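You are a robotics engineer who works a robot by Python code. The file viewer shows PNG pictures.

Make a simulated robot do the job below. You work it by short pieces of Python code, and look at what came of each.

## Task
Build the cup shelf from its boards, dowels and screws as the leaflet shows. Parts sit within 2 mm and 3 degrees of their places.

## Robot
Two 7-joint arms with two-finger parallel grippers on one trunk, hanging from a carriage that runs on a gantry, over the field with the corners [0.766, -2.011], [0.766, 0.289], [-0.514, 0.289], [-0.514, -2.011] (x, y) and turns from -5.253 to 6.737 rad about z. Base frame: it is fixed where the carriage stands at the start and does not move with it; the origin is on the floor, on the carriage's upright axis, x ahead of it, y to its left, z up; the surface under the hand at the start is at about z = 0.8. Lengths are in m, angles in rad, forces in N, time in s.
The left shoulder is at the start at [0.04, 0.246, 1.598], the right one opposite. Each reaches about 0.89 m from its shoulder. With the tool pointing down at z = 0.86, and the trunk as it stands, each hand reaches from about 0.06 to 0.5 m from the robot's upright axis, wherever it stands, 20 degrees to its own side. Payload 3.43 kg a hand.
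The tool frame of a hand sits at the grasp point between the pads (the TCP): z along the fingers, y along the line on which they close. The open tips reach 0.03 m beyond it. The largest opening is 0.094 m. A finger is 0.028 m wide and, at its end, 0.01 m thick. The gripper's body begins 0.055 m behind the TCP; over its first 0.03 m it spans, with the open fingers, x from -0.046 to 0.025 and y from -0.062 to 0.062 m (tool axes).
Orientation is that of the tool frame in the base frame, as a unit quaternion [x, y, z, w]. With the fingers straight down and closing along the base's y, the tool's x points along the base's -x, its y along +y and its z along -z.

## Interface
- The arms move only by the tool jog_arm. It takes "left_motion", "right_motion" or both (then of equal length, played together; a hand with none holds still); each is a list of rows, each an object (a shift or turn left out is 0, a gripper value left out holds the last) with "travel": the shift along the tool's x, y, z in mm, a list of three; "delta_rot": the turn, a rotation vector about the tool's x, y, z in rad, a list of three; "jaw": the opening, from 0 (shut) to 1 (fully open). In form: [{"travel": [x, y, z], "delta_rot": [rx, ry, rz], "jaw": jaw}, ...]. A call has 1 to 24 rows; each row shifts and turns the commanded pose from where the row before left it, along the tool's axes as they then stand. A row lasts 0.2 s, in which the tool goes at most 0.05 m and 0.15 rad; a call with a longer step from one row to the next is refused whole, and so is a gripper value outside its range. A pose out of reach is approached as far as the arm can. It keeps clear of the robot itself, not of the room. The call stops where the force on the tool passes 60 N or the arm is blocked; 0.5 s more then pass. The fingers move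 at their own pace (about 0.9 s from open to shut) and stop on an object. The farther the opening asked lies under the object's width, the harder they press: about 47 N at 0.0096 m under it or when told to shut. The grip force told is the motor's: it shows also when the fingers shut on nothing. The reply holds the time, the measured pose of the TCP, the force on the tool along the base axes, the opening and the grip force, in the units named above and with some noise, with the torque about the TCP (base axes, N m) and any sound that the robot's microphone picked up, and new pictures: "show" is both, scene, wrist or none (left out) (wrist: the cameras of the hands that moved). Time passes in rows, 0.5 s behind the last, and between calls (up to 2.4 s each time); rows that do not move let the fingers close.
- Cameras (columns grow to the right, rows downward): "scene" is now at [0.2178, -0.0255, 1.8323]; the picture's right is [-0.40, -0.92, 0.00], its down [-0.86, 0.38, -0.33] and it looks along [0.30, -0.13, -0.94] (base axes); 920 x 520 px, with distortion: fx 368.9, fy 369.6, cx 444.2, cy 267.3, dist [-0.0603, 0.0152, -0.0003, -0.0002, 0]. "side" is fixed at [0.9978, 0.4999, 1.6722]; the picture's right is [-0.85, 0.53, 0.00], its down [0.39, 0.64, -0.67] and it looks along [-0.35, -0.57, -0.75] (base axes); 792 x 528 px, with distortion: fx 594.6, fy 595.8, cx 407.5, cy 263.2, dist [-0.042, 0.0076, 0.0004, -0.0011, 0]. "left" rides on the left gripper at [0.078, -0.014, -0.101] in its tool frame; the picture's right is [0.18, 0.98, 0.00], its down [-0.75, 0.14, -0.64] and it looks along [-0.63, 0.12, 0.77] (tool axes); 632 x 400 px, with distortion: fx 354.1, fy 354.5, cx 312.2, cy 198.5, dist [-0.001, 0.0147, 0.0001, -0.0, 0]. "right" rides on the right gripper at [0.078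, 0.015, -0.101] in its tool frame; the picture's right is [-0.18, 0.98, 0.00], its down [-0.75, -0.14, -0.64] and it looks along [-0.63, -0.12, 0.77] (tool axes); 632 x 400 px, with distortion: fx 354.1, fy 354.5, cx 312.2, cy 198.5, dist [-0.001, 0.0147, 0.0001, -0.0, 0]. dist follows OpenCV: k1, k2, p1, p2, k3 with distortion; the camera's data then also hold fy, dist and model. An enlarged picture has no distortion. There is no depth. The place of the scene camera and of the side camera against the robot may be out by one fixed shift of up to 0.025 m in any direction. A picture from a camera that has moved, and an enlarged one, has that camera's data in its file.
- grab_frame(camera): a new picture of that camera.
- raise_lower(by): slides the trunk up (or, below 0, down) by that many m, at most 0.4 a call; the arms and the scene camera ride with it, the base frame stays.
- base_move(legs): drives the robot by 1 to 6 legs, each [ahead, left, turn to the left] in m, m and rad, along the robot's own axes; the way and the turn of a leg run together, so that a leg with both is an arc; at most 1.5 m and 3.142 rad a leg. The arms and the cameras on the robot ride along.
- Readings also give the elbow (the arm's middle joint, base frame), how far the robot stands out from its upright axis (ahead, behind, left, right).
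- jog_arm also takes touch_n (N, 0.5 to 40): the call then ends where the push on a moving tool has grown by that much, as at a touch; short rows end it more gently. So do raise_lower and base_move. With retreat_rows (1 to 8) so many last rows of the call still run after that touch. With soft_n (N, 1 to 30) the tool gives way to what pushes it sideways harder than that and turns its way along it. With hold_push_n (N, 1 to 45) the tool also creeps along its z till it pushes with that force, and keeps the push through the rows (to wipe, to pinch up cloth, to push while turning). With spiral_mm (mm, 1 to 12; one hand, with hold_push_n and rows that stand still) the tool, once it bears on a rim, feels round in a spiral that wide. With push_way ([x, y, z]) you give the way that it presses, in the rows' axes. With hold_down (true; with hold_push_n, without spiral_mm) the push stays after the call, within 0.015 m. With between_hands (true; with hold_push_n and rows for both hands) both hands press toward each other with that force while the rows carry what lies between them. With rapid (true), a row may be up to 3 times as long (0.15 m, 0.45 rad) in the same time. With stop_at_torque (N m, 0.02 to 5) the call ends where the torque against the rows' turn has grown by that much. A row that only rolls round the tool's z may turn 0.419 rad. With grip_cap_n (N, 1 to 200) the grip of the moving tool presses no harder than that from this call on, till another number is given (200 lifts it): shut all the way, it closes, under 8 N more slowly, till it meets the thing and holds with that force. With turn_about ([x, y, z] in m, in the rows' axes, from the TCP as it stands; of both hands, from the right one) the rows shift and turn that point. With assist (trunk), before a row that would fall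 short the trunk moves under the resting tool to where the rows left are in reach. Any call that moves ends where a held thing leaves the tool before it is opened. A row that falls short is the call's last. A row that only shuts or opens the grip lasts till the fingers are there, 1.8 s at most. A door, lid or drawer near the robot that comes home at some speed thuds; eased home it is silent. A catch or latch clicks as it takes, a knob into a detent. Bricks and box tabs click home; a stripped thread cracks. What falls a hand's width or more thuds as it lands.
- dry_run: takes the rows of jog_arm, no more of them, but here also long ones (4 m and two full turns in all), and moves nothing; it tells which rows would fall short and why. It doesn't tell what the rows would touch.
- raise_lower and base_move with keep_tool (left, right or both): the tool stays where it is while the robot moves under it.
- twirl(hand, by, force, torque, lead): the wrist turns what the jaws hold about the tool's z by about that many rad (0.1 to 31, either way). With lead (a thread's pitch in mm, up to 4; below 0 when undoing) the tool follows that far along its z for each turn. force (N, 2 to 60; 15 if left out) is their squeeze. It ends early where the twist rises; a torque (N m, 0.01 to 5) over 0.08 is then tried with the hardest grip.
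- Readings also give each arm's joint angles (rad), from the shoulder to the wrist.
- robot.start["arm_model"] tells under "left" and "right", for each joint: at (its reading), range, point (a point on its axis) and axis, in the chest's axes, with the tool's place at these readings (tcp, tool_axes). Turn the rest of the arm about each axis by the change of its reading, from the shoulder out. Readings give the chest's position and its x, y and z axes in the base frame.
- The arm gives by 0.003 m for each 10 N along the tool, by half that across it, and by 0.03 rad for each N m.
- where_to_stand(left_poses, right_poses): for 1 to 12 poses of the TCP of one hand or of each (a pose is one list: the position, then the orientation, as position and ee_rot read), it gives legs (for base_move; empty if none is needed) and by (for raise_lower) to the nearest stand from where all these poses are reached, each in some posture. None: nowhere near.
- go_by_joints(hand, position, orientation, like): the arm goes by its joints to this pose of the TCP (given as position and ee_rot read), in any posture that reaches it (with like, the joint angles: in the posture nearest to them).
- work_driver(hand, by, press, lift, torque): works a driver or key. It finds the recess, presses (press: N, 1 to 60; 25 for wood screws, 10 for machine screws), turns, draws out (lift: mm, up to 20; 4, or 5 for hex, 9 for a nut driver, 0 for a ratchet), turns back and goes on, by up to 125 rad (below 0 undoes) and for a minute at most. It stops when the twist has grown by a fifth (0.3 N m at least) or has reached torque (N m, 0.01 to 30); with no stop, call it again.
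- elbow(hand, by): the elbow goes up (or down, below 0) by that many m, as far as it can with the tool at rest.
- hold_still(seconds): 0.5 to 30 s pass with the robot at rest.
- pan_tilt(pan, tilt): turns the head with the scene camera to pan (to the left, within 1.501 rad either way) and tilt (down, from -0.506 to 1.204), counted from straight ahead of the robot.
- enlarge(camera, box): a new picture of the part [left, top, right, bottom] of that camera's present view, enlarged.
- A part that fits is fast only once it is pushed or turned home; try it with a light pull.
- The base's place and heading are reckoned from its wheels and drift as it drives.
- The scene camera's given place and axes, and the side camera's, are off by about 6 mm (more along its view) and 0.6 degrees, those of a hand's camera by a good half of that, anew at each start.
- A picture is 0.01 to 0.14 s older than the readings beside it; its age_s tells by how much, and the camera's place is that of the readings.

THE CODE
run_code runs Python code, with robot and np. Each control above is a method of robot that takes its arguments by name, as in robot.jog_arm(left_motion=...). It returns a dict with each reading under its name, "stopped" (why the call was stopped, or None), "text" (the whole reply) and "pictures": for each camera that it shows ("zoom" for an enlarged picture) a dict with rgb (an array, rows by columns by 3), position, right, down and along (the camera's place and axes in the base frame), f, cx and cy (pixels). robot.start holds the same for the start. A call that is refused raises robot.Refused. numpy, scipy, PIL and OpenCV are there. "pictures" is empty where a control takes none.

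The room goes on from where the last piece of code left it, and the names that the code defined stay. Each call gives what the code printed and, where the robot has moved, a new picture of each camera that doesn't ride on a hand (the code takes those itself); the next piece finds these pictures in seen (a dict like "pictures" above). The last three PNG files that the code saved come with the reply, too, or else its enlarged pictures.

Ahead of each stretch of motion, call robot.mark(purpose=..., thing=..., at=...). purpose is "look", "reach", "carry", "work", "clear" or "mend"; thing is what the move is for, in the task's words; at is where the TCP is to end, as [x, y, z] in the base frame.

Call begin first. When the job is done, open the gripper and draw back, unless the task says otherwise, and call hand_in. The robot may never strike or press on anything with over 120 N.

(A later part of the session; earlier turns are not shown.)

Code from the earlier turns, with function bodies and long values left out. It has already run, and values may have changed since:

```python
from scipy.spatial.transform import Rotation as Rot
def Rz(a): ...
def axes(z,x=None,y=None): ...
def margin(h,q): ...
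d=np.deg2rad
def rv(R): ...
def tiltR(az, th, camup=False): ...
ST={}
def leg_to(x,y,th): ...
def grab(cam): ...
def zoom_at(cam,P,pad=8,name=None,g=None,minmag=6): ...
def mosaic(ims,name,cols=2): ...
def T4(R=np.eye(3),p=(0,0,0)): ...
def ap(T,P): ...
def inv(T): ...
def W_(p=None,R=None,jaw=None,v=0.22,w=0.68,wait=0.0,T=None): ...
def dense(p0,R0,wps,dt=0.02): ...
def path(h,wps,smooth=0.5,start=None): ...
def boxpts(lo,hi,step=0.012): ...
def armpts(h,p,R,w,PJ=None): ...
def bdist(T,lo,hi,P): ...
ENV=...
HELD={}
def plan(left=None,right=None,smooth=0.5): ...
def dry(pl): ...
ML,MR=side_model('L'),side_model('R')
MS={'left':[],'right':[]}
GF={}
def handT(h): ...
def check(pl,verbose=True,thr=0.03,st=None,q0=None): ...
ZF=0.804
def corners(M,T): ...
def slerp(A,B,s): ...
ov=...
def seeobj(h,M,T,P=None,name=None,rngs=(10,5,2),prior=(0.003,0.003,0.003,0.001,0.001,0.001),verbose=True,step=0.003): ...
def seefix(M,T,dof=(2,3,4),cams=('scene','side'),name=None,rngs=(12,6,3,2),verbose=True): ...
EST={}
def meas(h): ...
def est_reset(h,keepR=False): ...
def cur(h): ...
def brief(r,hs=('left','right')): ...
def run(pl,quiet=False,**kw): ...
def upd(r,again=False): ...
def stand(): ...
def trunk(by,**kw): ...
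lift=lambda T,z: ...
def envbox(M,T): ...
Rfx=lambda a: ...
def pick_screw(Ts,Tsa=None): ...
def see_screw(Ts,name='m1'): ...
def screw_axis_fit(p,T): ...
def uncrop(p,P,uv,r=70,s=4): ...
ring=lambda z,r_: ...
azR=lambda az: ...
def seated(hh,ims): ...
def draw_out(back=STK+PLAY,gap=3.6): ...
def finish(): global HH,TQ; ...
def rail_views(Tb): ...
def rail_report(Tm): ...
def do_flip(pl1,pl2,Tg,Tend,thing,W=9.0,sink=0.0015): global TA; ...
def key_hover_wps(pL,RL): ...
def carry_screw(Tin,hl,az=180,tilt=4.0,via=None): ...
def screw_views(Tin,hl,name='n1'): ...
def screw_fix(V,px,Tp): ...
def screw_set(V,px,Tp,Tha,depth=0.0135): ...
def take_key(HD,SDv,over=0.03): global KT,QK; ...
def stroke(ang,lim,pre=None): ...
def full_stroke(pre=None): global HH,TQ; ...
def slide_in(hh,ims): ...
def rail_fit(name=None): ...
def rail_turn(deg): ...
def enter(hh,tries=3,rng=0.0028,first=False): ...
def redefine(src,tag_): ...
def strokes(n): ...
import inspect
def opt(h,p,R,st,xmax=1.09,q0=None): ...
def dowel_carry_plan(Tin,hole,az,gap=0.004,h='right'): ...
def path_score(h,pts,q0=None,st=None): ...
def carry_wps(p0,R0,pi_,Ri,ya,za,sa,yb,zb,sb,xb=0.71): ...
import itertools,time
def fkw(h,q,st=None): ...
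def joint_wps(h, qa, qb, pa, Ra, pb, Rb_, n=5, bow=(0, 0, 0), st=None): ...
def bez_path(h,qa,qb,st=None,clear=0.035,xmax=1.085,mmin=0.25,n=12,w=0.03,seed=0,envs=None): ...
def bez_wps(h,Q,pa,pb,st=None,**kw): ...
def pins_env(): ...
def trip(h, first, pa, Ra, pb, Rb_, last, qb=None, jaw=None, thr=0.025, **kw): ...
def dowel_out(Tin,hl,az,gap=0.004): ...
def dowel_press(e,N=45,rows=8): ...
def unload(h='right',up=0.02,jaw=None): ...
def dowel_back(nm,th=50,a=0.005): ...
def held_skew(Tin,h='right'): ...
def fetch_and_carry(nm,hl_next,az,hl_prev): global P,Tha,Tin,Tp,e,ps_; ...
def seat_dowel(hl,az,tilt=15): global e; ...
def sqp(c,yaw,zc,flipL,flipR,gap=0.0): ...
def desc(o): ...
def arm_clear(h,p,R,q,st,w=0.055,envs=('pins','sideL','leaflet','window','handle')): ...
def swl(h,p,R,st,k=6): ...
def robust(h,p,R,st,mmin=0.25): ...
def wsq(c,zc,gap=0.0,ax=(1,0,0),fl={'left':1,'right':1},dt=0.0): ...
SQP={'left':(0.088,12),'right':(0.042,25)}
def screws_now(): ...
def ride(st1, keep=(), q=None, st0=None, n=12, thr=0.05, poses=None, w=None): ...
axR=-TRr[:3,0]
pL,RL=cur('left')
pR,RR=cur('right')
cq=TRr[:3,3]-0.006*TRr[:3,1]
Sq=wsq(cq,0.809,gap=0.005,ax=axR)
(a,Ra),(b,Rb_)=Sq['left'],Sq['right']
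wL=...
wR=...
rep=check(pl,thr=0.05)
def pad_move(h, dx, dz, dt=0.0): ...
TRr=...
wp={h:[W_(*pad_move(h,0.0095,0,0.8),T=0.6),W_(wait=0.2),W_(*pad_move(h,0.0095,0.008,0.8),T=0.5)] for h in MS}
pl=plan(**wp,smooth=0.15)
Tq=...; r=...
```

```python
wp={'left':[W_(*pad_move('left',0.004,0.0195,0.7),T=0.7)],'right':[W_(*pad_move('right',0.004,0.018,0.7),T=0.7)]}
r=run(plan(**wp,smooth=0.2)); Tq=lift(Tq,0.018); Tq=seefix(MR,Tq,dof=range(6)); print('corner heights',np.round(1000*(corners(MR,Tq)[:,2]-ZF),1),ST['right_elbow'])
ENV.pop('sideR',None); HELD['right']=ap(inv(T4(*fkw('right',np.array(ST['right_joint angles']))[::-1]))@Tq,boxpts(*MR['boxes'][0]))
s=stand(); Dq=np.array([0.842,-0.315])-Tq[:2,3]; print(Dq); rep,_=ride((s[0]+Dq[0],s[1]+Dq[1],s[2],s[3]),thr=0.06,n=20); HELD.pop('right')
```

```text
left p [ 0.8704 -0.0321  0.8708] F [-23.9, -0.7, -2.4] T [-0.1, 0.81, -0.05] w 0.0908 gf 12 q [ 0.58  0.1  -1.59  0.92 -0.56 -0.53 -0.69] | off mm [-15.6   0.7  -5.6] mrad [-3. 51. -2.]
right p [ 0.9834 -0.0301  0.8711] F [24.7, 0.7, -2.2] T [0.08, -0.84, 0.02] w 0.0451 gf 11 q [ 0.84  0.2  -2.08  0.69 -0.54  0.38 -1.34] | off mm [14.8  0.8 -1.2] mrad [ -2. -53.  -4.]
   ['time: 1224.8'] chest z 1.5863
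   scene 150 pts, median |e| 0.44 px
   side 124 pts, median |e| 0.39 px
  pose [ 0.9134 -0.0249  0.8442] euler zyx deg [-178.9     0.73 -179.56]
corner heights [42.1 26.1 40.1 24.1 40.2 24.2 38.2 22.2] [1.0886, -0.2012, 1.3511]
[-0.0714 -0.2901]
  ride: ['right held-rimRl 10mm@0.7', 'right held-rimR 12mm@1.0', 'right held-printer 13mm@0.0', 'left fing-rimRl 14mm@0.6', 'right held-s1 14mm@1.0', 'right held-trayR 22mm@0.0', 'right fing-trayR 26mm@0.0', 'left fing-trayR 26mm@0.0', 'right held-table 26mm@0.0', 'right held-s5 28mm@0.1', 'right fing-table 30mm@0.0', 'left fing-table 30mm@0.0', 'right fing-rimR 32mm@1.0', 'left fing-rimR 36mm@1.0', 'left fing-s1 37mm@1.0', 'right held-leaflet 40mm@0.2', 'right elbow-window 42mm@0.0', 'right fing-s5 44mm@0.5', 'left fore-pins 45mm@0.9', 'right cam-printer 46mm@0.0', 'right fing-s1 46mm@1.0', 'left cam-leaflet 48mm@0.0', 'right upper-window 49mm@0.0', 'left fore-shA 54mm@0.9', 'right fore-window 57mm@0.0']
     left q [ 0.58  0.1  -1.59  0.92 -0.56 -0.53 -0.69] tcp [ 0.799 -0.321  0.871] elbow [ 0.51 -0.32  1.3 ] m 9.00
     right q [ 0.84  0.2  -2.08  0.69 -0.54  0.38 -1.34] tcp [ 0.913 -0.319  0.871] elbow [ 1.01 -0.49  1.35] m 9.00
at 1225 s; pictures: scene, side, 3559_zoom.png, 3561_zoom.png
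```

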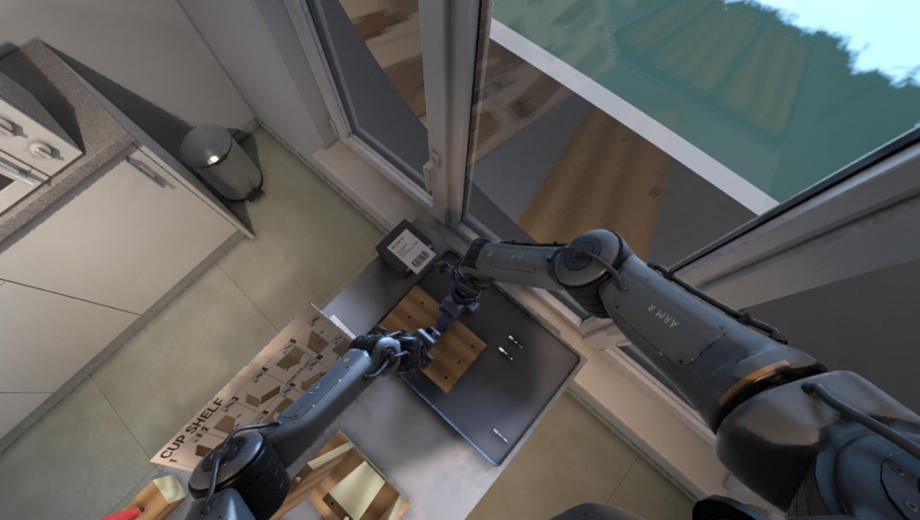

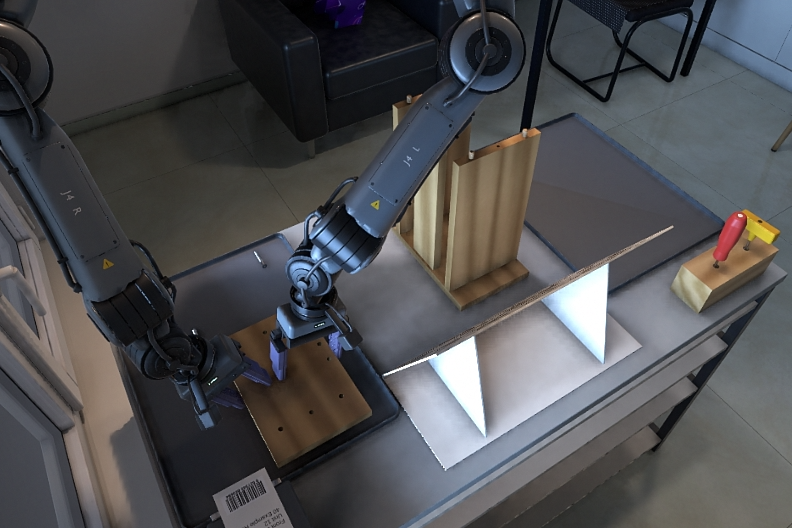

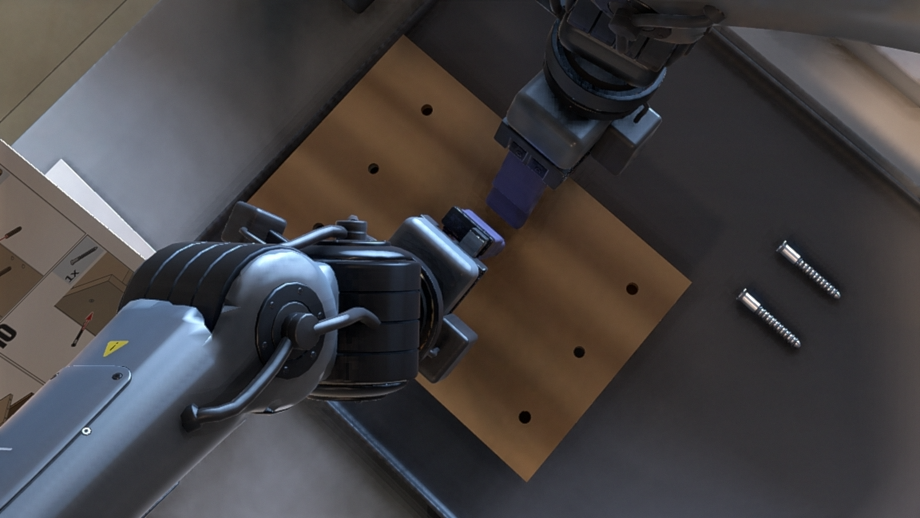

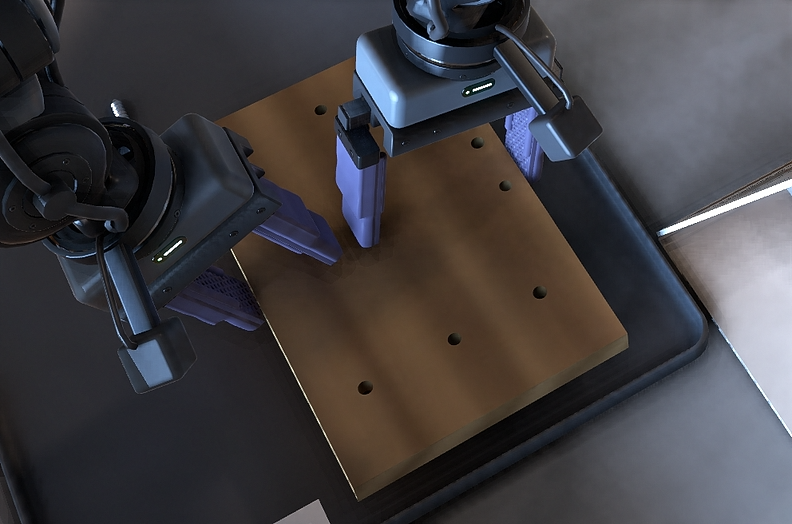

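```python
import copy
def drive_rigid(dx,dy):
    s=stand(); E=copy.deepcopy(EST); m0={h:meas(h)[0] for h in MS}
    r=upd(robot.base_move(legs=[leg_to(s[0]+dx,s[1]+dy,s[2])])); s1=stand(); Rr_=Rz(s1[2]-s[2]); D=T4(Rr_,np.array([s1[0],s1[1],s1[3]])-Rr_@[s[0],s[1],s[3]])
    for h in MS: EST[h]=E[h]; EST[h]['p']=ap(D,E[h]['p']); EST[h]['R']=Rr_@E[h]['R']; EST[h]['P']=E[h]['P']+np.diag([0.0005**2]*3+[0.001**2]*3)
    brief(r); print('   stand',np.round(s1,4)); return r,D
r,D=drive_rigid(*Dq); Tq=seefix(MR,D@Tq,dof=range(6),name='m1',rngs=(16,8,4,2)); print('corner heights',np.round(1000*(corners(MR,Tq)[:,2]-ZF),1))
```

```text
left p [ 0.8025 -0.3185  0.8707] F [-23.5, -0.5, -2.7] T [-0.04, 0.78, -0.05] w 0.0908 gf 12 q [ 0.58  0.1  -1.59  0.92 -0.56 -0.53 -0.69] | off mm [-16.8   2.1  -7. ] mrad [-4. 52. -7.]
right p [ 0.9159 -0.3165  0.8711] F [24.3, 1.3, -2.3] T [0.02, -0.84, 0.02] w 0.0451 gf 11 q [ 0.84  0.2  -2.08  0.68 -0.53  0.39 -1.34] | off mm [14.   1.9 -2.4] mrad [ -1. -44. -11.]
   ['time: 1227.1'] chest z 1.5875
   stand [ 0.6418 -0.625   1.1422  1.5875]
   scene 143 pts, median |e| 0.44 px
   side 158 pts, median |e| 0.28 px
  pose [ 0.8445 -0.3108  0.8446] euler zyx deg [-178.73    0.6  -179.58]
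corner heights [42.3 26.3 40.7 24.7 40.5 24.5 38.8 22.8]
at 1227 s; pictures: scene, side, m1.png
```

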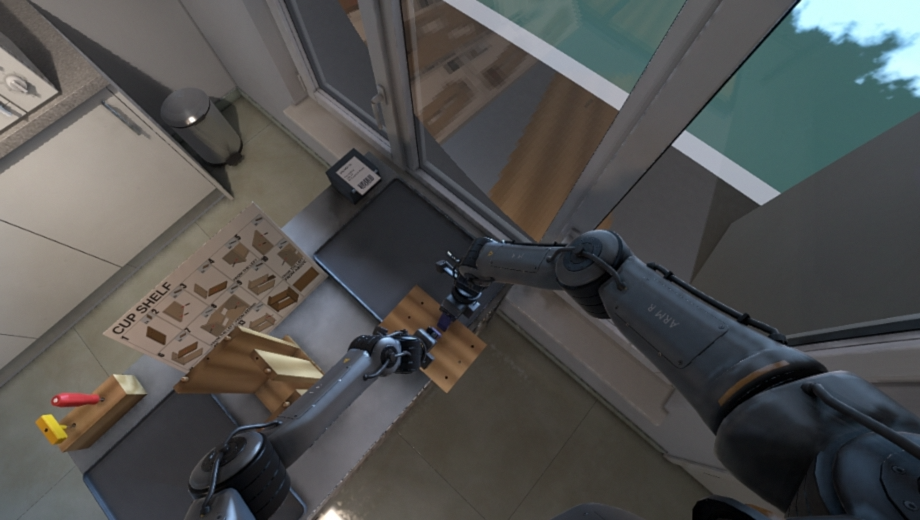

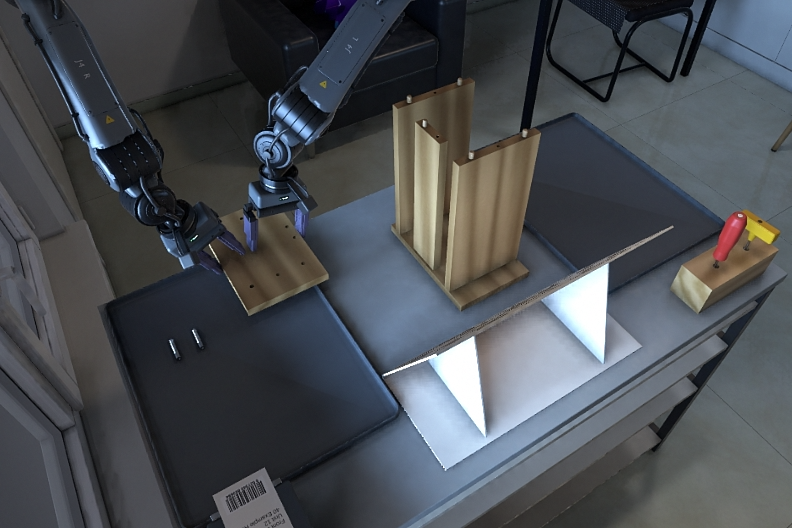

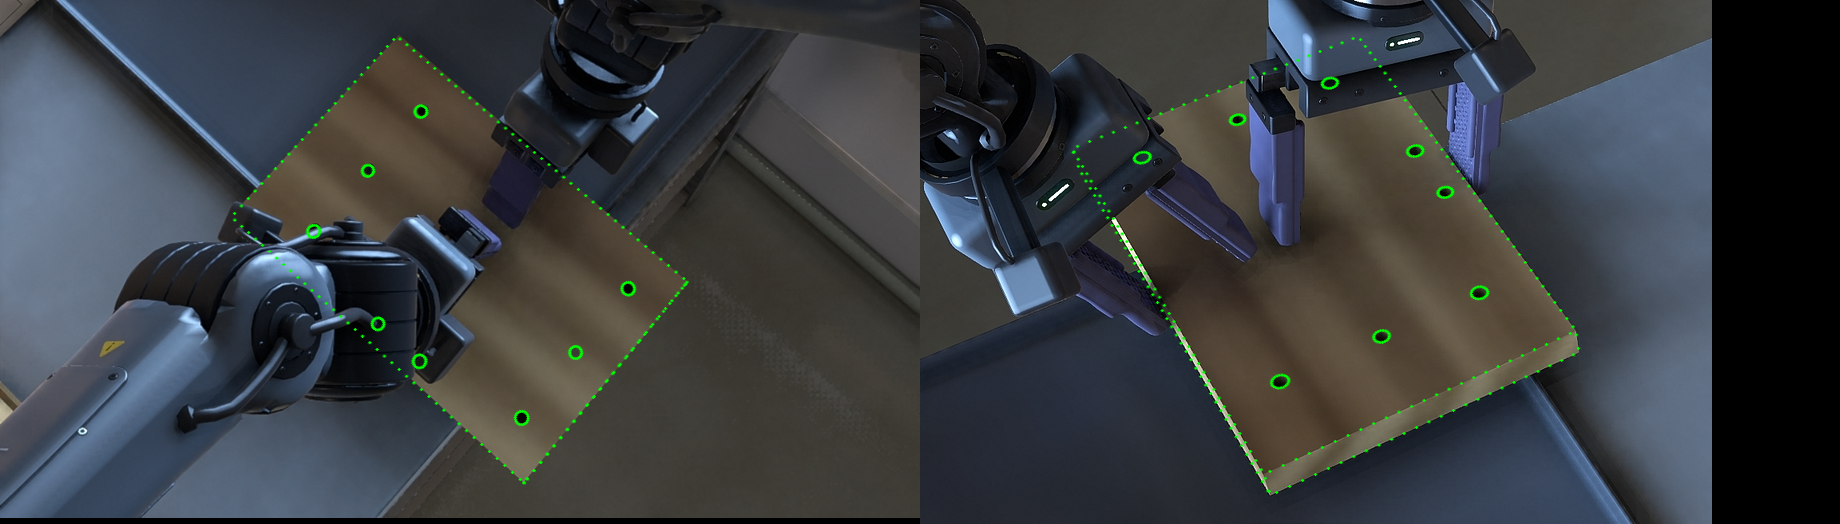

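```python
axR=Rz(np.arctan2(-Tq[1,0],-Tq[0,0]))@[1,0,0]
wp={'left':[W_(*pad_move('left',0,-0.0142),T=0.7),W_(*pad_move('left',-0.022,-0.0162,-2.7),T=0.7)],'right':[W_(*pad_move('right',0,-0.0125),T=0.7),W_(*pad_move('right',-0.022,-0.0138,-2.7),T=0.7)]}
pl=plan(**wp,smooth=0.1); r=dry(pl)
if 'every row' in r['text']:
    r=run(pl)
    for h in MS: est_reset(h)
    TRr=T4(axes([0,0,-1],x=-axR),[Tq[0,3],Tq[1,3],0.832]); TRr=seefix(MR,TRr,dof=range(6),name='m1',rngs=(12,6,3,2)); print('corner heights',np.round(1000*(corners(MR,TRr)[:,2]-ZF),1))
    for h,s in (('left',-1),('right',1)):
        Th=handT(h); sy=np.sign(Th[0,1]*s); print(h,'pad edge in board frame',np.round(1000*ap(inv(TRr)@Th,[0,sy*ST[h+'_grip_width']/2,0.03]),1))
```

```text
dry: every row is in reach
left p [ 0.7955 -0.3199  0.8584] F [-0.2, 0.0, -0.2] T [0.01, 0.05, -0.02] w 0.0882 gf 0 q [ 0.56  0.09 -1.61  0.88 -0.51 -0.5  -0.71] | off mm [-3.6  1.1 -1.3] mrad [ 0. -2. -5.]
right p [ 0.9208 -0.3162  0.8574] F [0.2, 0.0, 0.2] T [0.02, 0.01, -0.03] w 0.0427 gf 0 q [ 0.8   0.14 -2.12  0.53 -0.51  0.47 -1.36] | off mm [-1.4  1.7 -2.1] mrad [ 2. -0. -6.]
   ['time: 1229.0'] chest z 1.5875
   scene 107 pts, median |e| 0.43 px
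   side 173 pts, median |e| 0.29 px
  pose [ 0.8441 -0.3116  0.8321] euler zyx deg [-178.47    0.3  -179.87]
corner heights [28.8 12.8 28.  12.  28.2 12.2 27.4 11.4]
left pad edge in board frame [86.1 -6.3 11.6]
right pad edge in board frame [-84.   -6.1  11.9]
at 1229 s; pictures: scene, side, m1.png
```

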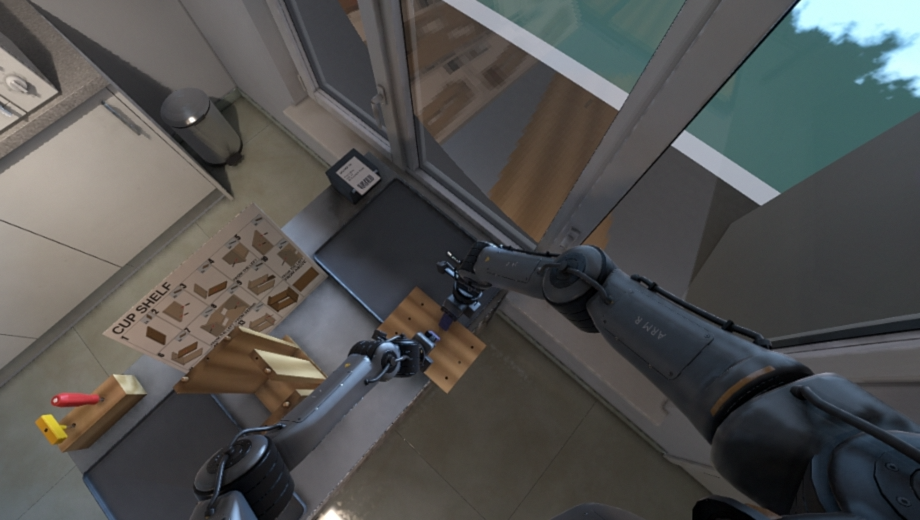

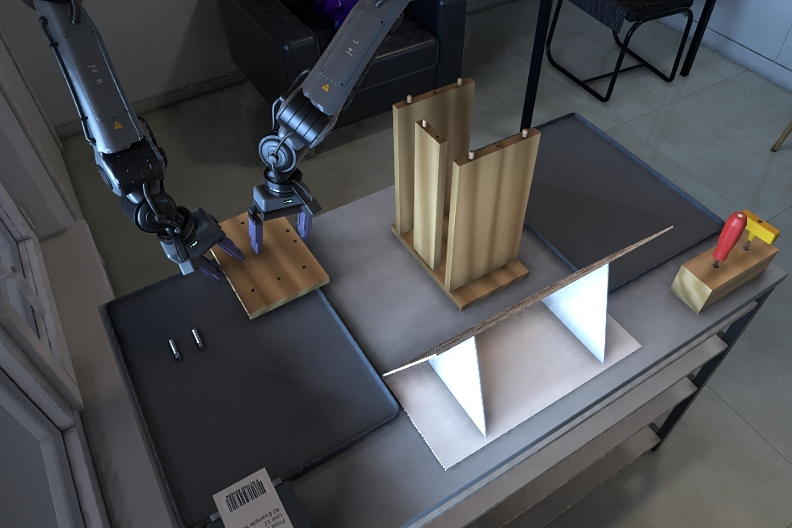

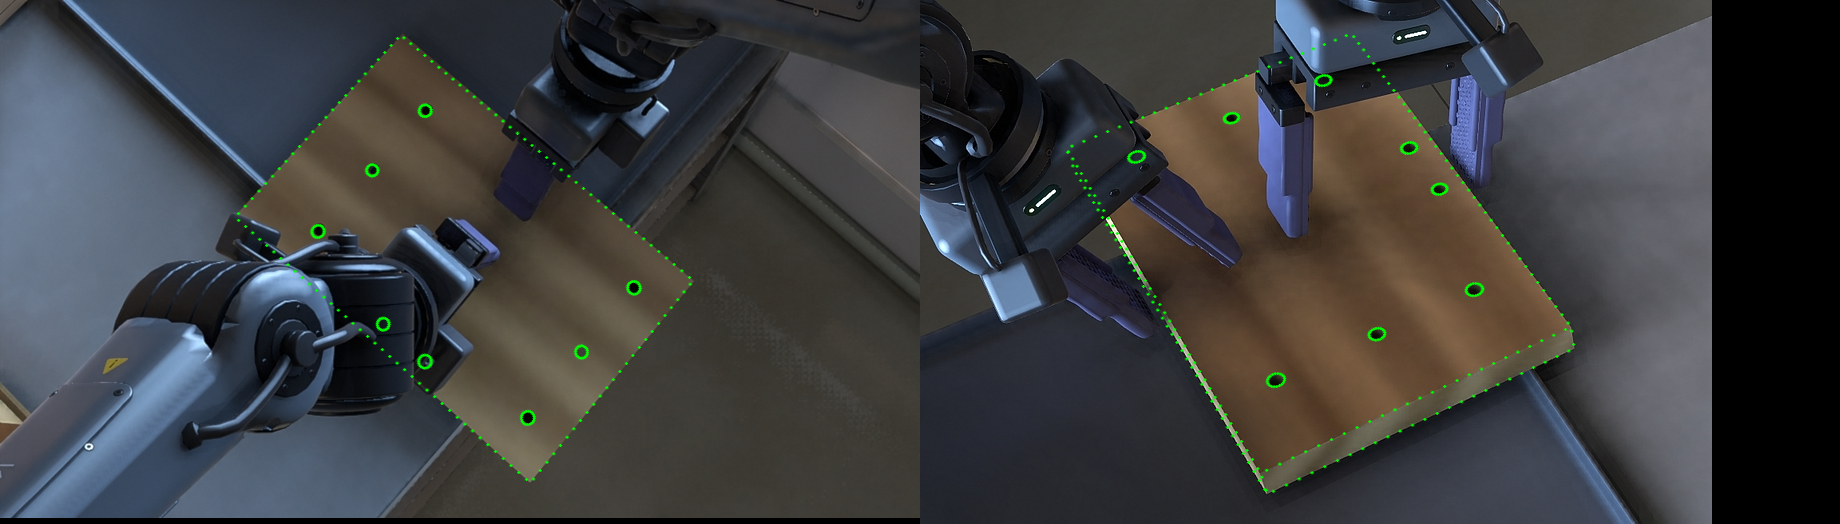

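```python
TRr=T4(axes([0,0,-1],x=[TRr[0,0],TRr[1,0],0]),[TRr[0,3],TRr[1,3],0.832]); ENV['sideR']=envbox(MR,TRr)
s=stand(); stL=[s[0],s[1],s[2],1.485]
def XR(sx): return T4(axes([0,1,0],x=[sx,0,0]),[0,-0.125+0.019,0.008])   # right hand in the board's frame
def XL(sy): return T4(axes([1,0,0],x=[0,sy,0]),[-0.08+0.030,0,0.008])    # left hand in the board's frame
for sx in (1,-1):
    Tg_=TRr@XR(sx); print('grip',sx,'camera',np.round(Tg_[:3,0],1)); swl('right',Tg_[:3,3],Tg_[:3,:3],stL,k=4)
for c,yaw in (((0.83,-0.20,1.172),10),((0.80,-0.20,1.172),0),((0.82,-0.24,1.172),15)):
    Th_=T4(Rz(d(yaw)),c); print(c,yaw)
    for sx in (1,-1): T_=Th_@XR(sx); print('  R',sx,desc(opt('right',T_[:3,3],T_[:3,:3],stL)))
    T_=Th_@XL(1); print('  L',desc(opt('left',T_[:3,3],T_[:3,:3],stL)),desc(opt('left',T_[:3,3]-0.085*T_[:3,2],T_[:3,:3],stL)))
```

```text
grip 1 camera [-1. -0.  0.]
     m 0.05 [ 0.1  0.  -0.2  0.1 -1.   1.3  0.6] el [ 0.9  -0.64  1.15] clear 215 w5-window
     m 0.42 [-0.2  0.  -0.1  0.6 -0.7  1.   0.9] el [ 0.87 -0.73  1.15] clear 236 w5-window
     m 0.49 [-0.3  0.1 -0.4  0.8 -0.1  1.   1.5] el [ 0.87 -0.76  1.15] clear 253 upper-window
     m 0.50 [-0.2  0.1 -0.8  0.7  0.6  1.   2. ] el [ 0.87 -0.74  1.15] clear 253 upper-window
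     m 0.17 [-0.  -0.1 -0.8  0.2  1.1  1.2  2.5] el [ 0.84 -0.66  1.15] clear 253 upper-window
grip -1 camera [1. 0. 0.]
     m 0.08 [ 0.1  0.  -0.2  0.1 -1.   1.3 -2.6] el [ 0.9  -0.64  1.15] clear 193 cam-handle
     m 0.42 [-0.2  0.  -0.1  0.7 -0.7  1.  -2.2] el [ 0.87 -0.73  1.15] clear 193 cam-handle
     m 0.49 [-0.3  0.1 -0.4  0.8 -0.   1.  -1.6] el [ 0.87 -0.76  1.15] clear 193 cam-handle
     m 0.50 [-0.2  0.1 -0.8  0.7  0.6  1.  -1.1] el [ 0.87 -0.74  1.15] clear 193 cam-handle
     m 0.13 [-0.  -0.1 -0.8  0.2  1.1  1.2 -0.7] el [ 0.83 -0.66  1.15] clear 193 cam-handle
(0.83, -0.2, 1.172) 10
  R 1 (0.3, [-0.6, -0.1, -0.1, 2.2, -0.6, -0.1, -1.7], [0.78, -0.83, 1.19])
  R -1 (0.3, [-0.6, -0.1, -0.1, 2.2, -0.6, -0.1, 1.5], [0.78, -0.83, 1.19])
  L (0.52, [-0.2, 0.2, -0.1, 2.0, -0.8, -0.0, -1.3], [0.37, -0.49, 1.15]) (0.41, [-0.4, 0.2, 0.2, 2.1, -1.0, 0.1, -1.3], [0.33, -0.54, 1.16])
(0.8, -0.2, 1.172) 0
  R 1 (0.35, [0.1, 0.6, -1.5, 2.2, 1.1, -0.2, -1.5], [1.05, -0.71, 1.19])
  R -1 (0.35, [0.2, 0.6, -1.5, 2.2, 1.1, -0.2, 1.6], [1.05, -0.71, 1.19])
  L (0.57, [-0.1, 0.5, -0.2, 1.9, -0.8, 0.2, -1.1], [0.3, -0.42, 1.18]) (0.52, [-0.3, 0.6, 0.0, 2.0, -0.9, 0.4, -1.1], [0.25, -0.45, 1.2])
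(0.82, -0.24, 1.172) 15
  R 1 (0.25, [-0.7, -0.1, 0.0, 2.3, -0.8, -0.0, -1.6], [0.77, -0.85, 1.2])
  R -1 (0.25, [-0.7, -0.1, 0.1, 2.3, -0.8, -0.1, 1.5], [0.77, -0.85, 1.2])
  L (0.4, [1.0, 0.8, -2.2, 2.1, 0.9, -0.1, -0.8], [0.3, -0.21, 1.34]) (0.29, [-0.5, -0.1, 0.3, 2.2, -1.2, 0.0, -1.4], [0.39, -0.63, 1.18])
at 1229 s; pictures: none, as the robot has not moved
```

```python
DZ=stand()[3]-1.485; THO=T4(Rz(d(5)),[0.81,-0.19,1.172])
TgR=TRr@XR(-1); TtL=THO@XL(1)
pbR=TgR[:3,3]-0.068*TgR[:3,2]+[0,0,DZ]; pbL=TtL[:3,3]-0.09*TtL[:3,2]+[0,0,DZ]
pR,RR=cur('right'); pL,RL=cur('left')
wR=[W_(pR+[0.006,0,0.03],v=0.1),W_([0.915,-0.40,0.915],slerp(RR,TgR[:3,:3],0.3)),W_([0.88,-0.47,0.925],slerp(RR,TgR[:3,:3],0.7),jaw=0.5),W_(pbR,TgR[:3,:3])]
wL=[W_(pL+[-0.004,0,0.035],v=0.1),W_([0.76,-0.29,1.02],slerp(RL,TtL[:3,:3],0.2)),W_([0.71,-0.23,1.2],slerp(RL,TtL[:3,:3],0.65),jaw=0.5),W_(pbL,TtL[:3,:3])]
pl=plan(left=wL,right=wR,smooth=0.3); rep=check(pl,thr=0.06); r=dry(pl)
for h in MS: print(np.round(path_score(h,pl[h])[2],2)[::2])
```

```text
left 17 rows, margin 0.41 (j4@11), short 0.000, q [ 0.33  1.22 -1.21  2.08  0.3   0.39 -0.75] elbow [ 0.18 -0.31  1.45]
right 17 rows, margin 0.48 (j3@0), short 0.000, q [-0.28  0.11 -0.8   0.63  0.86  1.11 -0.89] elbow [ 0.87 -0.76  1.26]
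  near: ['right fing-sideR 4mm@0', 'right elbow-window 5mm@6', 'left fing-sideR 6mm@0', 'right upper-window 12mm@6', 'right fing-trayR 20mm@0', 'right fore-window 20mm@6', 'left fing-rimRl 23mm@0', 'right fing-table 24mm@0', 'left fing-table 25mm@0', 'L/R fing-fing 27mm@0', 'left fing-s1 31mm@0', 'left fing-trayR 32mm@0', 'right fing-rimR 33mm@0', 'left body-pins 35mm@7', 'left fing-rimR 37mm@0', 'left body-shA 43mm@7', 'left cam-pins 43mm@7', 'left w5-pins 44mm@4', 'right fing-s1 46mm@0', 'L/R body-body 46mm@0', 'L/R fing-body 47mm@0', 'left fore-pins 48mm@3', 'left w5-shA 53mm@3', 'left wrist-pins 53mm@6', 'left cam-rail 54mm@7', 'left flange-pins 57mm@7', 'left fore-shA 58mm@0', 'left cam-shA 60mm@6']
dry: every row is in reach
[[ 0.56  0.12 -1.6   0.92 -0.53 -0.52 -0.71  0.  ]
 [ 0.58  0.26 -1.55  1.2  -0.58 -0.61 -0.65  0.  ]
 [ 0.6   0.51 -1.5   1.58 -0.54 -0.62 -0.64  0.  ]
 [ 0.59  0.75 -1.45  1.86 -0.39 -0.51 -0.7   0.  ]
 [ 0.55  0.96 -1.37  2.02 -0.22 -0.29 -0.77  0.  ]
 [ 0.49  1.12 -1.3   2.1  -0.04 -0.04 -0.79  0.  ]
 [ 0.4   1.2  -1.25  2.1   0.18  0.24 -0.78  0.  ]
 [ 0.34  1.22 -1.22  2.08  0.31  0.39 -0.75  0.  ]
 [ 0.33  1.22 -1.21  2.08  0.3   0.39 -0.75  0.  ]]
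[[ 0.82  0.17 -2.09  0.6  -0.53  0.43 -1.36  0.  ]
 [ 0.85  0.37 -1.97  0.91 -0.52  0.28 -1.36  0.  ]
 [ 0.7   0.61 -1.82  1.19 -0.29  0.2  -1.34  0.  ]
 [ 0.5   0.75 -1.71  1.31 -0.02  0.23 -1.33  0.  ]
 [ 0.29  0.76 -1.6   1.31  0.24  0.32 -1.29  0.  ]
 [ 0.07  0.7  -1.47  1.22  0.5   0.46 -1.21  0.  ]
 [-0.12  0.54 -1.3   1.06  0.72  0.64 -1.09  0.  ]
 [-0.24  0.31 -1.06  0.82  0.85  0.87 -0.95  0.  ]
 [-0.28  0.11 -0.8   0.63  0.86  1.11 -0.89  0.  ]]
at 1229 s; pictures: scene, side
```

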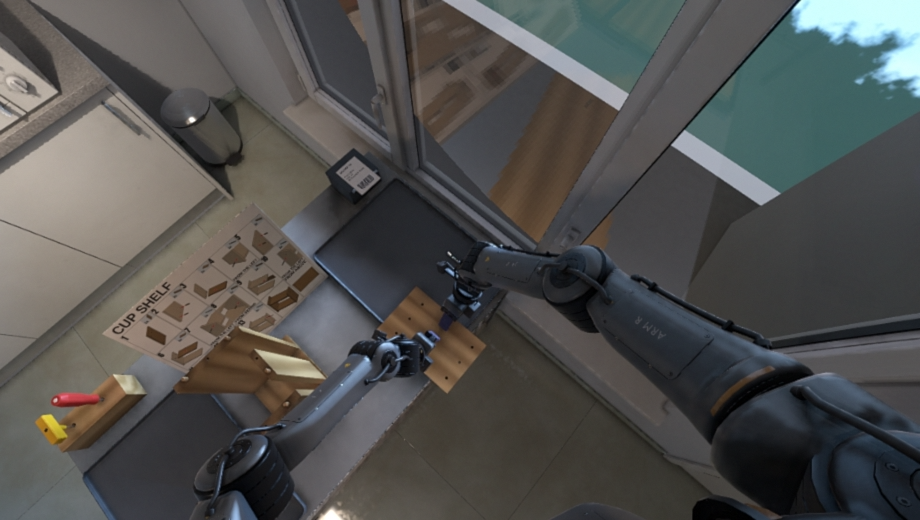

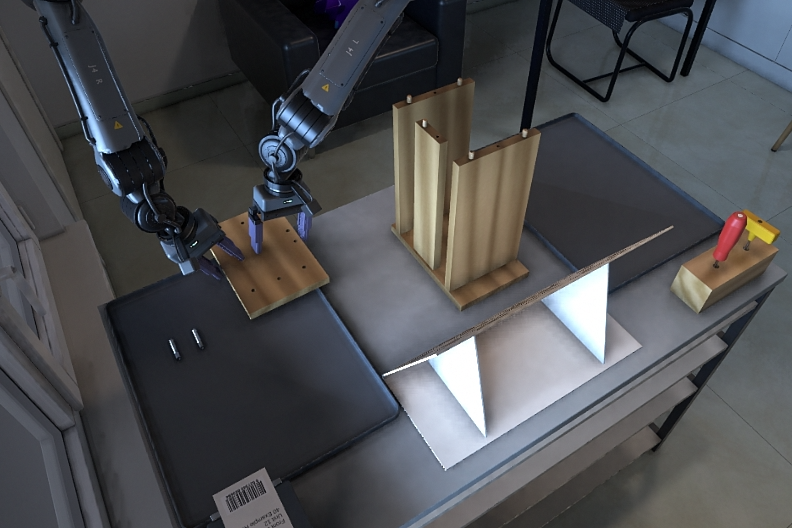

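```python
best=[]
for x1,z1,s1_,x2,z2,s2_ in itertools.product((0.90,0.87),(0.882,),(0.3,0.45),(0.85,0.81),(0.875,0.895),(0.7,0.85)):
    wR=[W_(pR+[0.004,-0.004,0.026],v=0.1),W_([x1,-0.41,z1],slerp(RR,TgR[:3,:3],s1_)),W_([x2,-0.49,z2],slerp(RR,TgR[:3,:3],s2_),jaw=0.5),W_(pbR,TgR[:3,:3])]
    pts=path('right',wR,0.3); m,ex,Q=path_score('right',pts); cl=min(bdist(*ENV['sideR'],np.vstack([v[0] for k,v in armpts('right',p,R,0.047).items() if k in('fing','body')])).min() for p,R,j in pts[3:])
    best.append((round(float(ex),3),round(float(m),2),round(float(cl),3),x1,z1,s1_,x2,z2,s2_))
for b in sorted(best)[:10]: print(b)
```

```text
(1.09, 0.43, 0.002, 0.87, 0.882, 0.45, 0.81, 0.875, 0.85)
(1.09, 0.45, 0.002, 0.87, 0.882, 0.45, 0.85, 0.875, 0.85)
(1.09, 0.48, 0.002, 0.87, 0.882, 0.45, 0.81, 0.875, 0.7)
(1.09, 0.48, 0.002, 0.87, 0.882, 0.45, 0.85, 0.875, 0.7)
(1.09, 0.48, 0.003, 0.87, 0.882, 0.45, 0.81, 0.895, 0.7)
(1.09, 0.48, 0.003, 0.87, 0.882, 0.45, 0.81, 0.895, 0.85)
(1.09, 0.48, 0.003, 0.87, 0.882, 0.45, 0.85, 0.895, 0.7)
(1.09, 0.48, 0.003, 0.87, 0.882, 0.45, 0.85, 0.895, 0.85)
(1.094, 0.42, 0.001, 0.87, 0.882, 0.3, 0.81, 0.875, 0.85)
(1.094, 0.44, 0.001, 0.87, 0.882, 0.3, 0.85, 0.875, 0.85)
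at 1229 s; pictures: none, as the robot has not moved
```

```python
best=[]; Rg=TgR[:3,:3]
def Rmid(th,roll): return tiltR(d(95),d(th),True)@Rz(d(roll))
sgn=np.sign(rv(Rmid(90,0).T@Rg)[2]); print(sgn)
for x1,z1,t1,x2,z2,t2,r2 in itertools.product((0.885,0.865),(0.884,),(35,50),(0.85,0.82),(0.885,0.90),(65,78),(25,45)):
    wR=[W_(pR+[0.004,-0.004,0.028],v=0.1),W_([x1,-0.40,z1],Rmid(t1,0)),W_([x2,-0.495,z2],Rmid(t2,sgn*r2),jaw=0.5),W_(pbR,Rg)]
    pts=path('right',wR,0.3); m,ex,Q=path_score('right',pts); cl=min(bdist(*ENV['sideR'],np.vstack([v[0] for k,v in armpts('right',p,R,0.047).items() if k in('fing','body')])).min() for p,R,j in pts[2:])
    best.append((round(float(ex),3),round(float(m),2),round(float(cl),3),len(pts),x1,z1,t1,x2,z2,t2,r2))
for b in sorted(best)[:10]: print(b)
x1,z1,t1,x2,z2,t2,r2=sorted([b for b in best if b[2]>0.011 and b[1]>0.25])[0][4:]
wR=[W_(pR+[0.004,-0.004,0.028],v=0.1),W_([x1,-0.40,z1],Rmid(t1,0)),W_([x2,-0.495,z2],Rmid(t2,sgn*r2),jaw=0.5),W_(pbR,Rg)]
wL=[W_(pL+[-0.004,0,0.035],v=0.12),W_([0.775,-0.29,1.02],slerp(RL,TtL[:3,:3],0.15)),W_([0.735,-0.24,1.2],slerp(RL,TtL[:3,:3],0.6),jaw=0.5),W_(pbL,TtL[:3,:3])]
pl=plan(left=wL,right=wR,smooth=0.3); rep=check(pl,thr=0.05); r=dry(pl)
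```

```text
1.0
(1.093, 0.1, 0.013, 23, 0.865, 0.884, 35, 0.82, 0.9, 65, 25)
(1.093, 0.1, 0.013, 23, 0.865, 0.884, 35, 0.85, 0.9, 65, 25)
(1.093, 0.1, 0.013, 24, 0.865, 0.884, 35, 0.82, 0.9, 78, 25)
(1.093, 0.11, 0.013, 22, 0.865, 0.884, 35, 0.82, 0.9, 65, 45)
(1.093, 0.11, 0.013, 23, 0.865, 0.884, 35, 0.82, 0.885, 65, 25)
(1.093, 0.11, 0.013, 24, 0.865, 0.884, 35, 0.85, 0.9, 78, 25)
(1.093, 0.12, 0.013, 22, 0.865, 0.884, 35, 0.85, 0.9, 65, 45)
(1.093, 0.12, 0.013, 23, 0.865, 0.884, 35, 0.85, 0.885, 65, 25)
(1.093, 0.12, 0.013, 23, 0.865, 0.884, 35, 0.85, 0.9, 78, 45)
(1.093, 0.13, 0.013, 23, 0.865, 0.884, 35, 0.82, 0.9, 78, 45)
Traceback (most recent call last):
  File "code332", line 9, in <module>
    x1,z1,t1,x2,z2,t2,r2=sorted([b for b in best if b[2]>0.011 and b[1]>0.25])[0][4:]
                         ~~~~~~~~~~~~~~~~~~~~~~~~~~~~~~~~~~~~~~~~~~~~~~~~~~~~~^^^
IndexError: list index out of range
at 1229 s; pictures: none, as the robot has not moved
```

```python
best=[]
for x1,y1,z1,t1,r1,x2,z2,t2,r2 in itertools.product((0.88,0.86),(-0.40,-0.43),(0.89,),(30,42),(12,25),(0.84,),(0.885,0.90),(60,72),(50,65)):
    wR=[W_(pR+[0.003,-0.006,0.028],v=0.1),W_([x1,y1,z1],Rmid(t1,r1)),W_([x2,-0.495,z2],Rmid(t2,r2),jaw=0.5),W_(pbR,Rg)]
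    pts=path('right',wR,0.3); m,ex,Q=path_score('right',pts); cl=min(bdist(*ENV['sideR'],np.vstack([v[0] for k,v in armpts('right',p,R,0.047).items() if k in('fing','body')])).min() for p,R,j in pts[2:])
    best.append((round(float(ex),3),round(float(m),2),round(float(cl),3),len(pts),x1,y1,z1,t1,r1,x2,z2,t2,r2))
good=sorted([b for b in best if b[2]>0.011 and b[1]>0.2],key=lambda b:(b[0],-b[1]))
for b in good[:6]: print(b)
x1,y1,z1,t1,r1,x2,z2,t2,r2=good[0][4:]
wR=[W_(pR+[0.003,-0.006,0.028],v=0.1),W_([x1,y1,z1],Rmid(t1,r1)),W_([x2,-0.495,z2],Rmid(t2,r2),jaw=0.5),W_(pbR,Rg)]
wL=[W_(pL+[-0.004,0,0.035],v=0.12),W_([0.775,-0.29,1.02],slerp(RL,TtL[:3,:3],0.15)),W_([0.735,-0.24,1.2],slerp(RL,TtL[:3,:3],0.6),jaw=0.5),W_(pbL,TtL[:3,:3])]
pl=plan(left=wL,right=wR,smooth=0.3); rep=check(pl,thr=0.05); r=dry(pl)
```

```text
(1.096, 0.24, 0.012, 20, 0.86, -0.4, 0.89, 42, 25, 0.84, 0.885, 72, 65)
(1.096, 0.23, 0.012, 21, 0.86, -0.4, 0.89, 42, 12, 0.84, 0.885, 72, 65)
(1.099, 0.21, 0.012, 21, 0.88, -0.4, 0.89, 30, 12, 0.84, 0.885, 72, 65)
(1.1, 0.24, 0.012, 21, 0.88, -0.4, 0.89, 42, 12, 0.84, 0.885, 72, 65)
(1.1, 0.21, 0.013, 20, 0.88, -0.4, 0.89, 42, 25, 0.84, 0.885, 72, 50)
(1.101, 0.25, 0.012, 20, 0.88, -0.4, 0.89, 42, 25, 0.84, 0.885, 72, 65)
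left 20 rows, margin 0.39 (j4@10), short 0.000, q [ 0.28  1.21 -1.14  2.08  0.28  0.4  -0.76] elbow [ 0.18 -0.31  1.45]
right 20 rows, margin 0.24 (j5@15), short 0.000, q [-0.23  0.06 -0.83  0.49  1.02  1.14 -0.74] elbow [ 0.86 -0.74  1.25]
  near: ['right fing-sideR 4mm@0', 'left fing-sideR 7mm@0', 'right fing-trayR 20mm@0', 'left fing-rimRl 24mm@0', 'right fing-table 24mm@0', 'left fing-table 26mm@0', 'L/R fing-fing 27mm@0', 'right fing-rimR 30mm@4', 'right elbow-window 32mm@5', 'L/R fing-body 32mm@3', 'left fing-trayR 33mm@0', 'left fing-s1 33mm@0', 'left fing-rimR 37mm@0', 'right upper-window 39mm@5', 'right fing-s1 45mm@0', 'L/R body-body 45mm@0', 'right fore-window 47mm@5']
dry: every row is in reach
at 1229 s; pictures: scene, side
```

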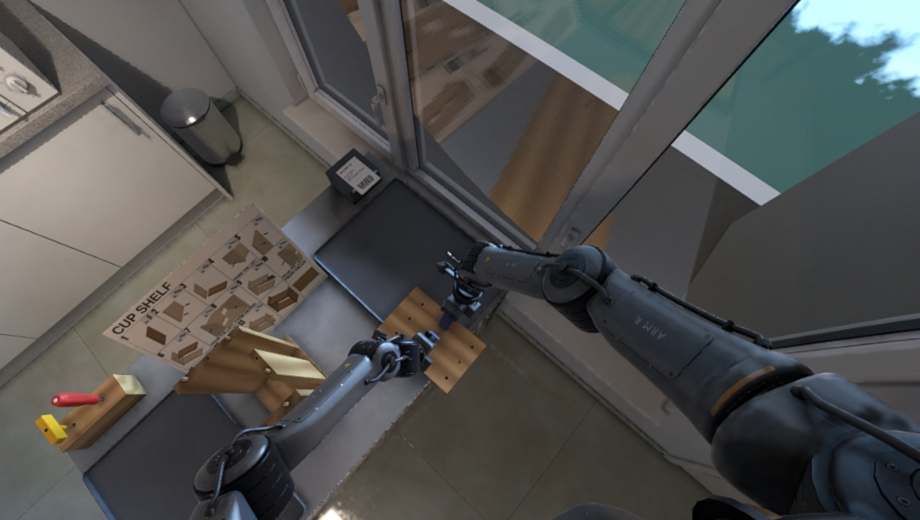

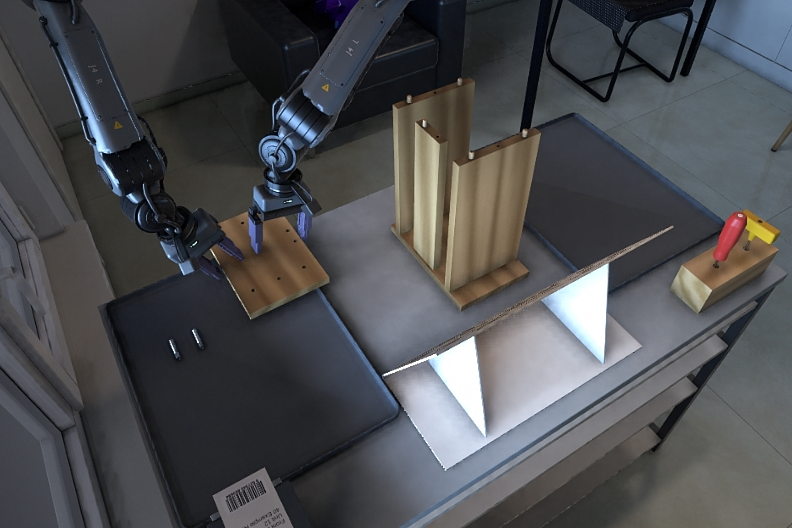

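```python
robot.mark(purpose='reach',thing='right side board, by its overhanging end',at=[float(v) for v in TgR[:3,3]])
r=run(pl)
if not r['stopped']:
    s=stand(); dz=TgR[2,3]-meas('right')[0][2]; print(dz); rep,_=ride((s[0],s[1],s[2],s[3]+dz),thr=0.05)
    if min([v[0] for v in rep.values()]+[1])>0.012:
        r=trunk(dz); TRr=seefix(MR,TRr,cams=('side',)); TgR=TRr@XR(-1)
        print('grip from hand, mm',np.round(1000*ap(inv(handT('right')),TgR[:3,3]),1),np.round(1000*rv(handT('right')[:3,:3].T@TgR[:3,:3])))
        Mf=dict(boxes=[([-0.014,0.0235,-0.01],[0.014,0.0335,0.03]),([-0.014,-0.0335,-0.01],[0.014,-0.0235,0.03])],holes=[],wood=False)
        mosaic([ov(GF['right'],(MR,TRr)),ov(zoom_at('side',[TgR[:3,3],meas('right')[0]],30),(MR,TRr),(Mf,handT('right')))],'m1')
```

```text
left p [ 0.6705 -0.2034  1.2832] F [-0.1, 0.4, 0.7] T [0.04, 0.01, 0.0] w 0.0475 gf 0 q [ 0.37  1.23 -1.26  2.09  0.33  0.37 -0.75] | off mm [-0.1 -1.2  0.7] mrad [2. 4. 3.]
right p [ 0.8477 -0.4844  0.928 ] F [-0.6, 0.6, -0.2] T [-0.04, -0.03, -0.05] w 0.0468 gf 0 q [-0.22  0.06 -0.87  0.46  1.08  1.12 -0.67] | off mm [-1.1  1.2  1.5] mrad [-6.  0.  4.]
   ['time: 1233.5'] chest z 1.5878
-0.10400853077479366
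  ride: ['left body-pins -5mm@1.0', 'left wrist-pins -5mm@1.0', 'left cam-pins 6mm@1.0', 'left body-shA 7mm@1.0', 'left body-rail 7mm@1.0', 'left wrist-shA 8mm@1.0', 'left flange-pins 12mm@1.0', 'left w5-pins 16mm@1.0', 'left cam-rail 20mm@1.0', 'right fing-sideR 21mm@0.8', 'left flange-shA 25mm@1.0', 'left w5-shA 28mm@1.0', 'left fore-pins 29mm@1.0', 'left fing-pins 35mm@1.0', 'left flange-rail 38mm@1.0', 'left fore-shA 41mm@1.0', 'left fing-shA 44mm@1.0', 'left cam-shB 47mm@1.0', 'left fing-rail 47mm@1.0']
     left q [ 0.37  1.23 -1.26  2.09  0.33  0.37 -0.75] tcp [ 0.671 -0.205  1.18 ] elbow [ 0.18 -0.3   1.35] m 9.00
     right q [-0.22  0.06 -0.87  0.46  1.08  1.12 -0.67] tcp [ 0.85  -0.487  0.824] elbow [ 0.86 -0.74  1.15] m 9.00
at 1233 s; pictures: scene, side
```

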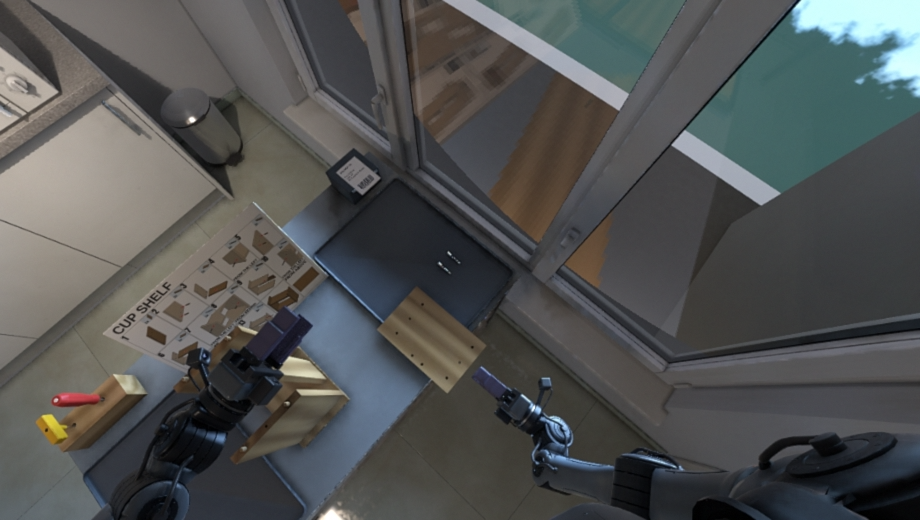

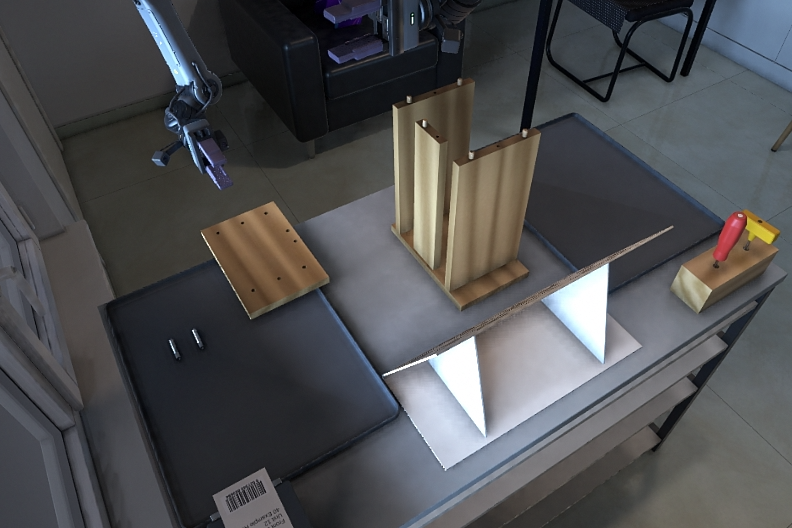

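```python
s=stand(); rep,q1=ride((s[0],s[1],s[2],s[3]+dz),keep=('left',),thr=0.05)
if min([v[0] for v in rep.values()]+[1])>0.012 and margin('left',q1['left']).min()>0.12:
    r=trunk(dz,keep_tool='left'); TRr=seefix(MR,TRr); TgR=TRr@XR(-1)
    print('grip from hand, mm',np.round(1000*ap(inv(handT('right')),TgR[:3,3]),1),np.round(1000*rv(handT('right')[:3,:3].T@TgR[:3,:3])))
    Mf=dict(boxes=[([-0.014,0.0235,-0.01],[0.014,0.0335,0.03]),([-0.014,-0.0335,-0.01],[0.014,-0.0235,0.03])],holes=[],wood=False)
    mosaic([ov(GF['right'],(MR,TRr)),ov(zoom_at('side',[TgR[:3,3],meas('right')[0]],30),(MR,TRr),(Mf,handT('right')))],'m1')
```

```text
ride: ['right fing-sideR 21mm@0.8']
     left q [ 0.32  1.39 -1.01  2.33  0.24  0.24 -0.61] tcp [ 0.671 -0.205  1.284] elbow [ 0.15 -0.31  1.41] m 0.18
     right q [-0.22  0.06 -0.87  0.46  1.08  1.12 -0.67] tcp [ 0.85  -0.487  0.824] elbow [ 0.86 -0.74  1.15] m 9.00
left p [ 0.6706 -0.2013  1.2842] F [0.0, 0.7, -0.2] T [0.0, -0.05, -0.02] w 0.0475 gf 0 q [ 0.5   1.4  -1.2   2.33  0.28  0.24 -0.6 ] | off mm [0. 0. 0.] mrad [0. 0. 0.]
right p [ 0.8484 -0.4849  0.8238] F [-0.5, -0.3, 0.7] T [0.0, 0.01, 0.02] w 0.0468 gf 0 q [-0.22  0.05 -0.86  0.45  1.08  1.13 -0.67] | off mm [0. 0. 0.] mrad [0. 0. 0.]
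   ['time: 1235.7'] chest z 1.4844
   scene 212 pts, median |e| 0.31 px
   side 191 pts, median |e| 0.65 px
  pose [ 0.8449 -0.3117  0.832 ] euler zyx deg [-178.77    0.   -180.  ]
grip from hand, mm [ 0.1  0.4 67.7] [ 7.  8. -0.]
at 1236 s; pictures: scene, side, m1.png
```

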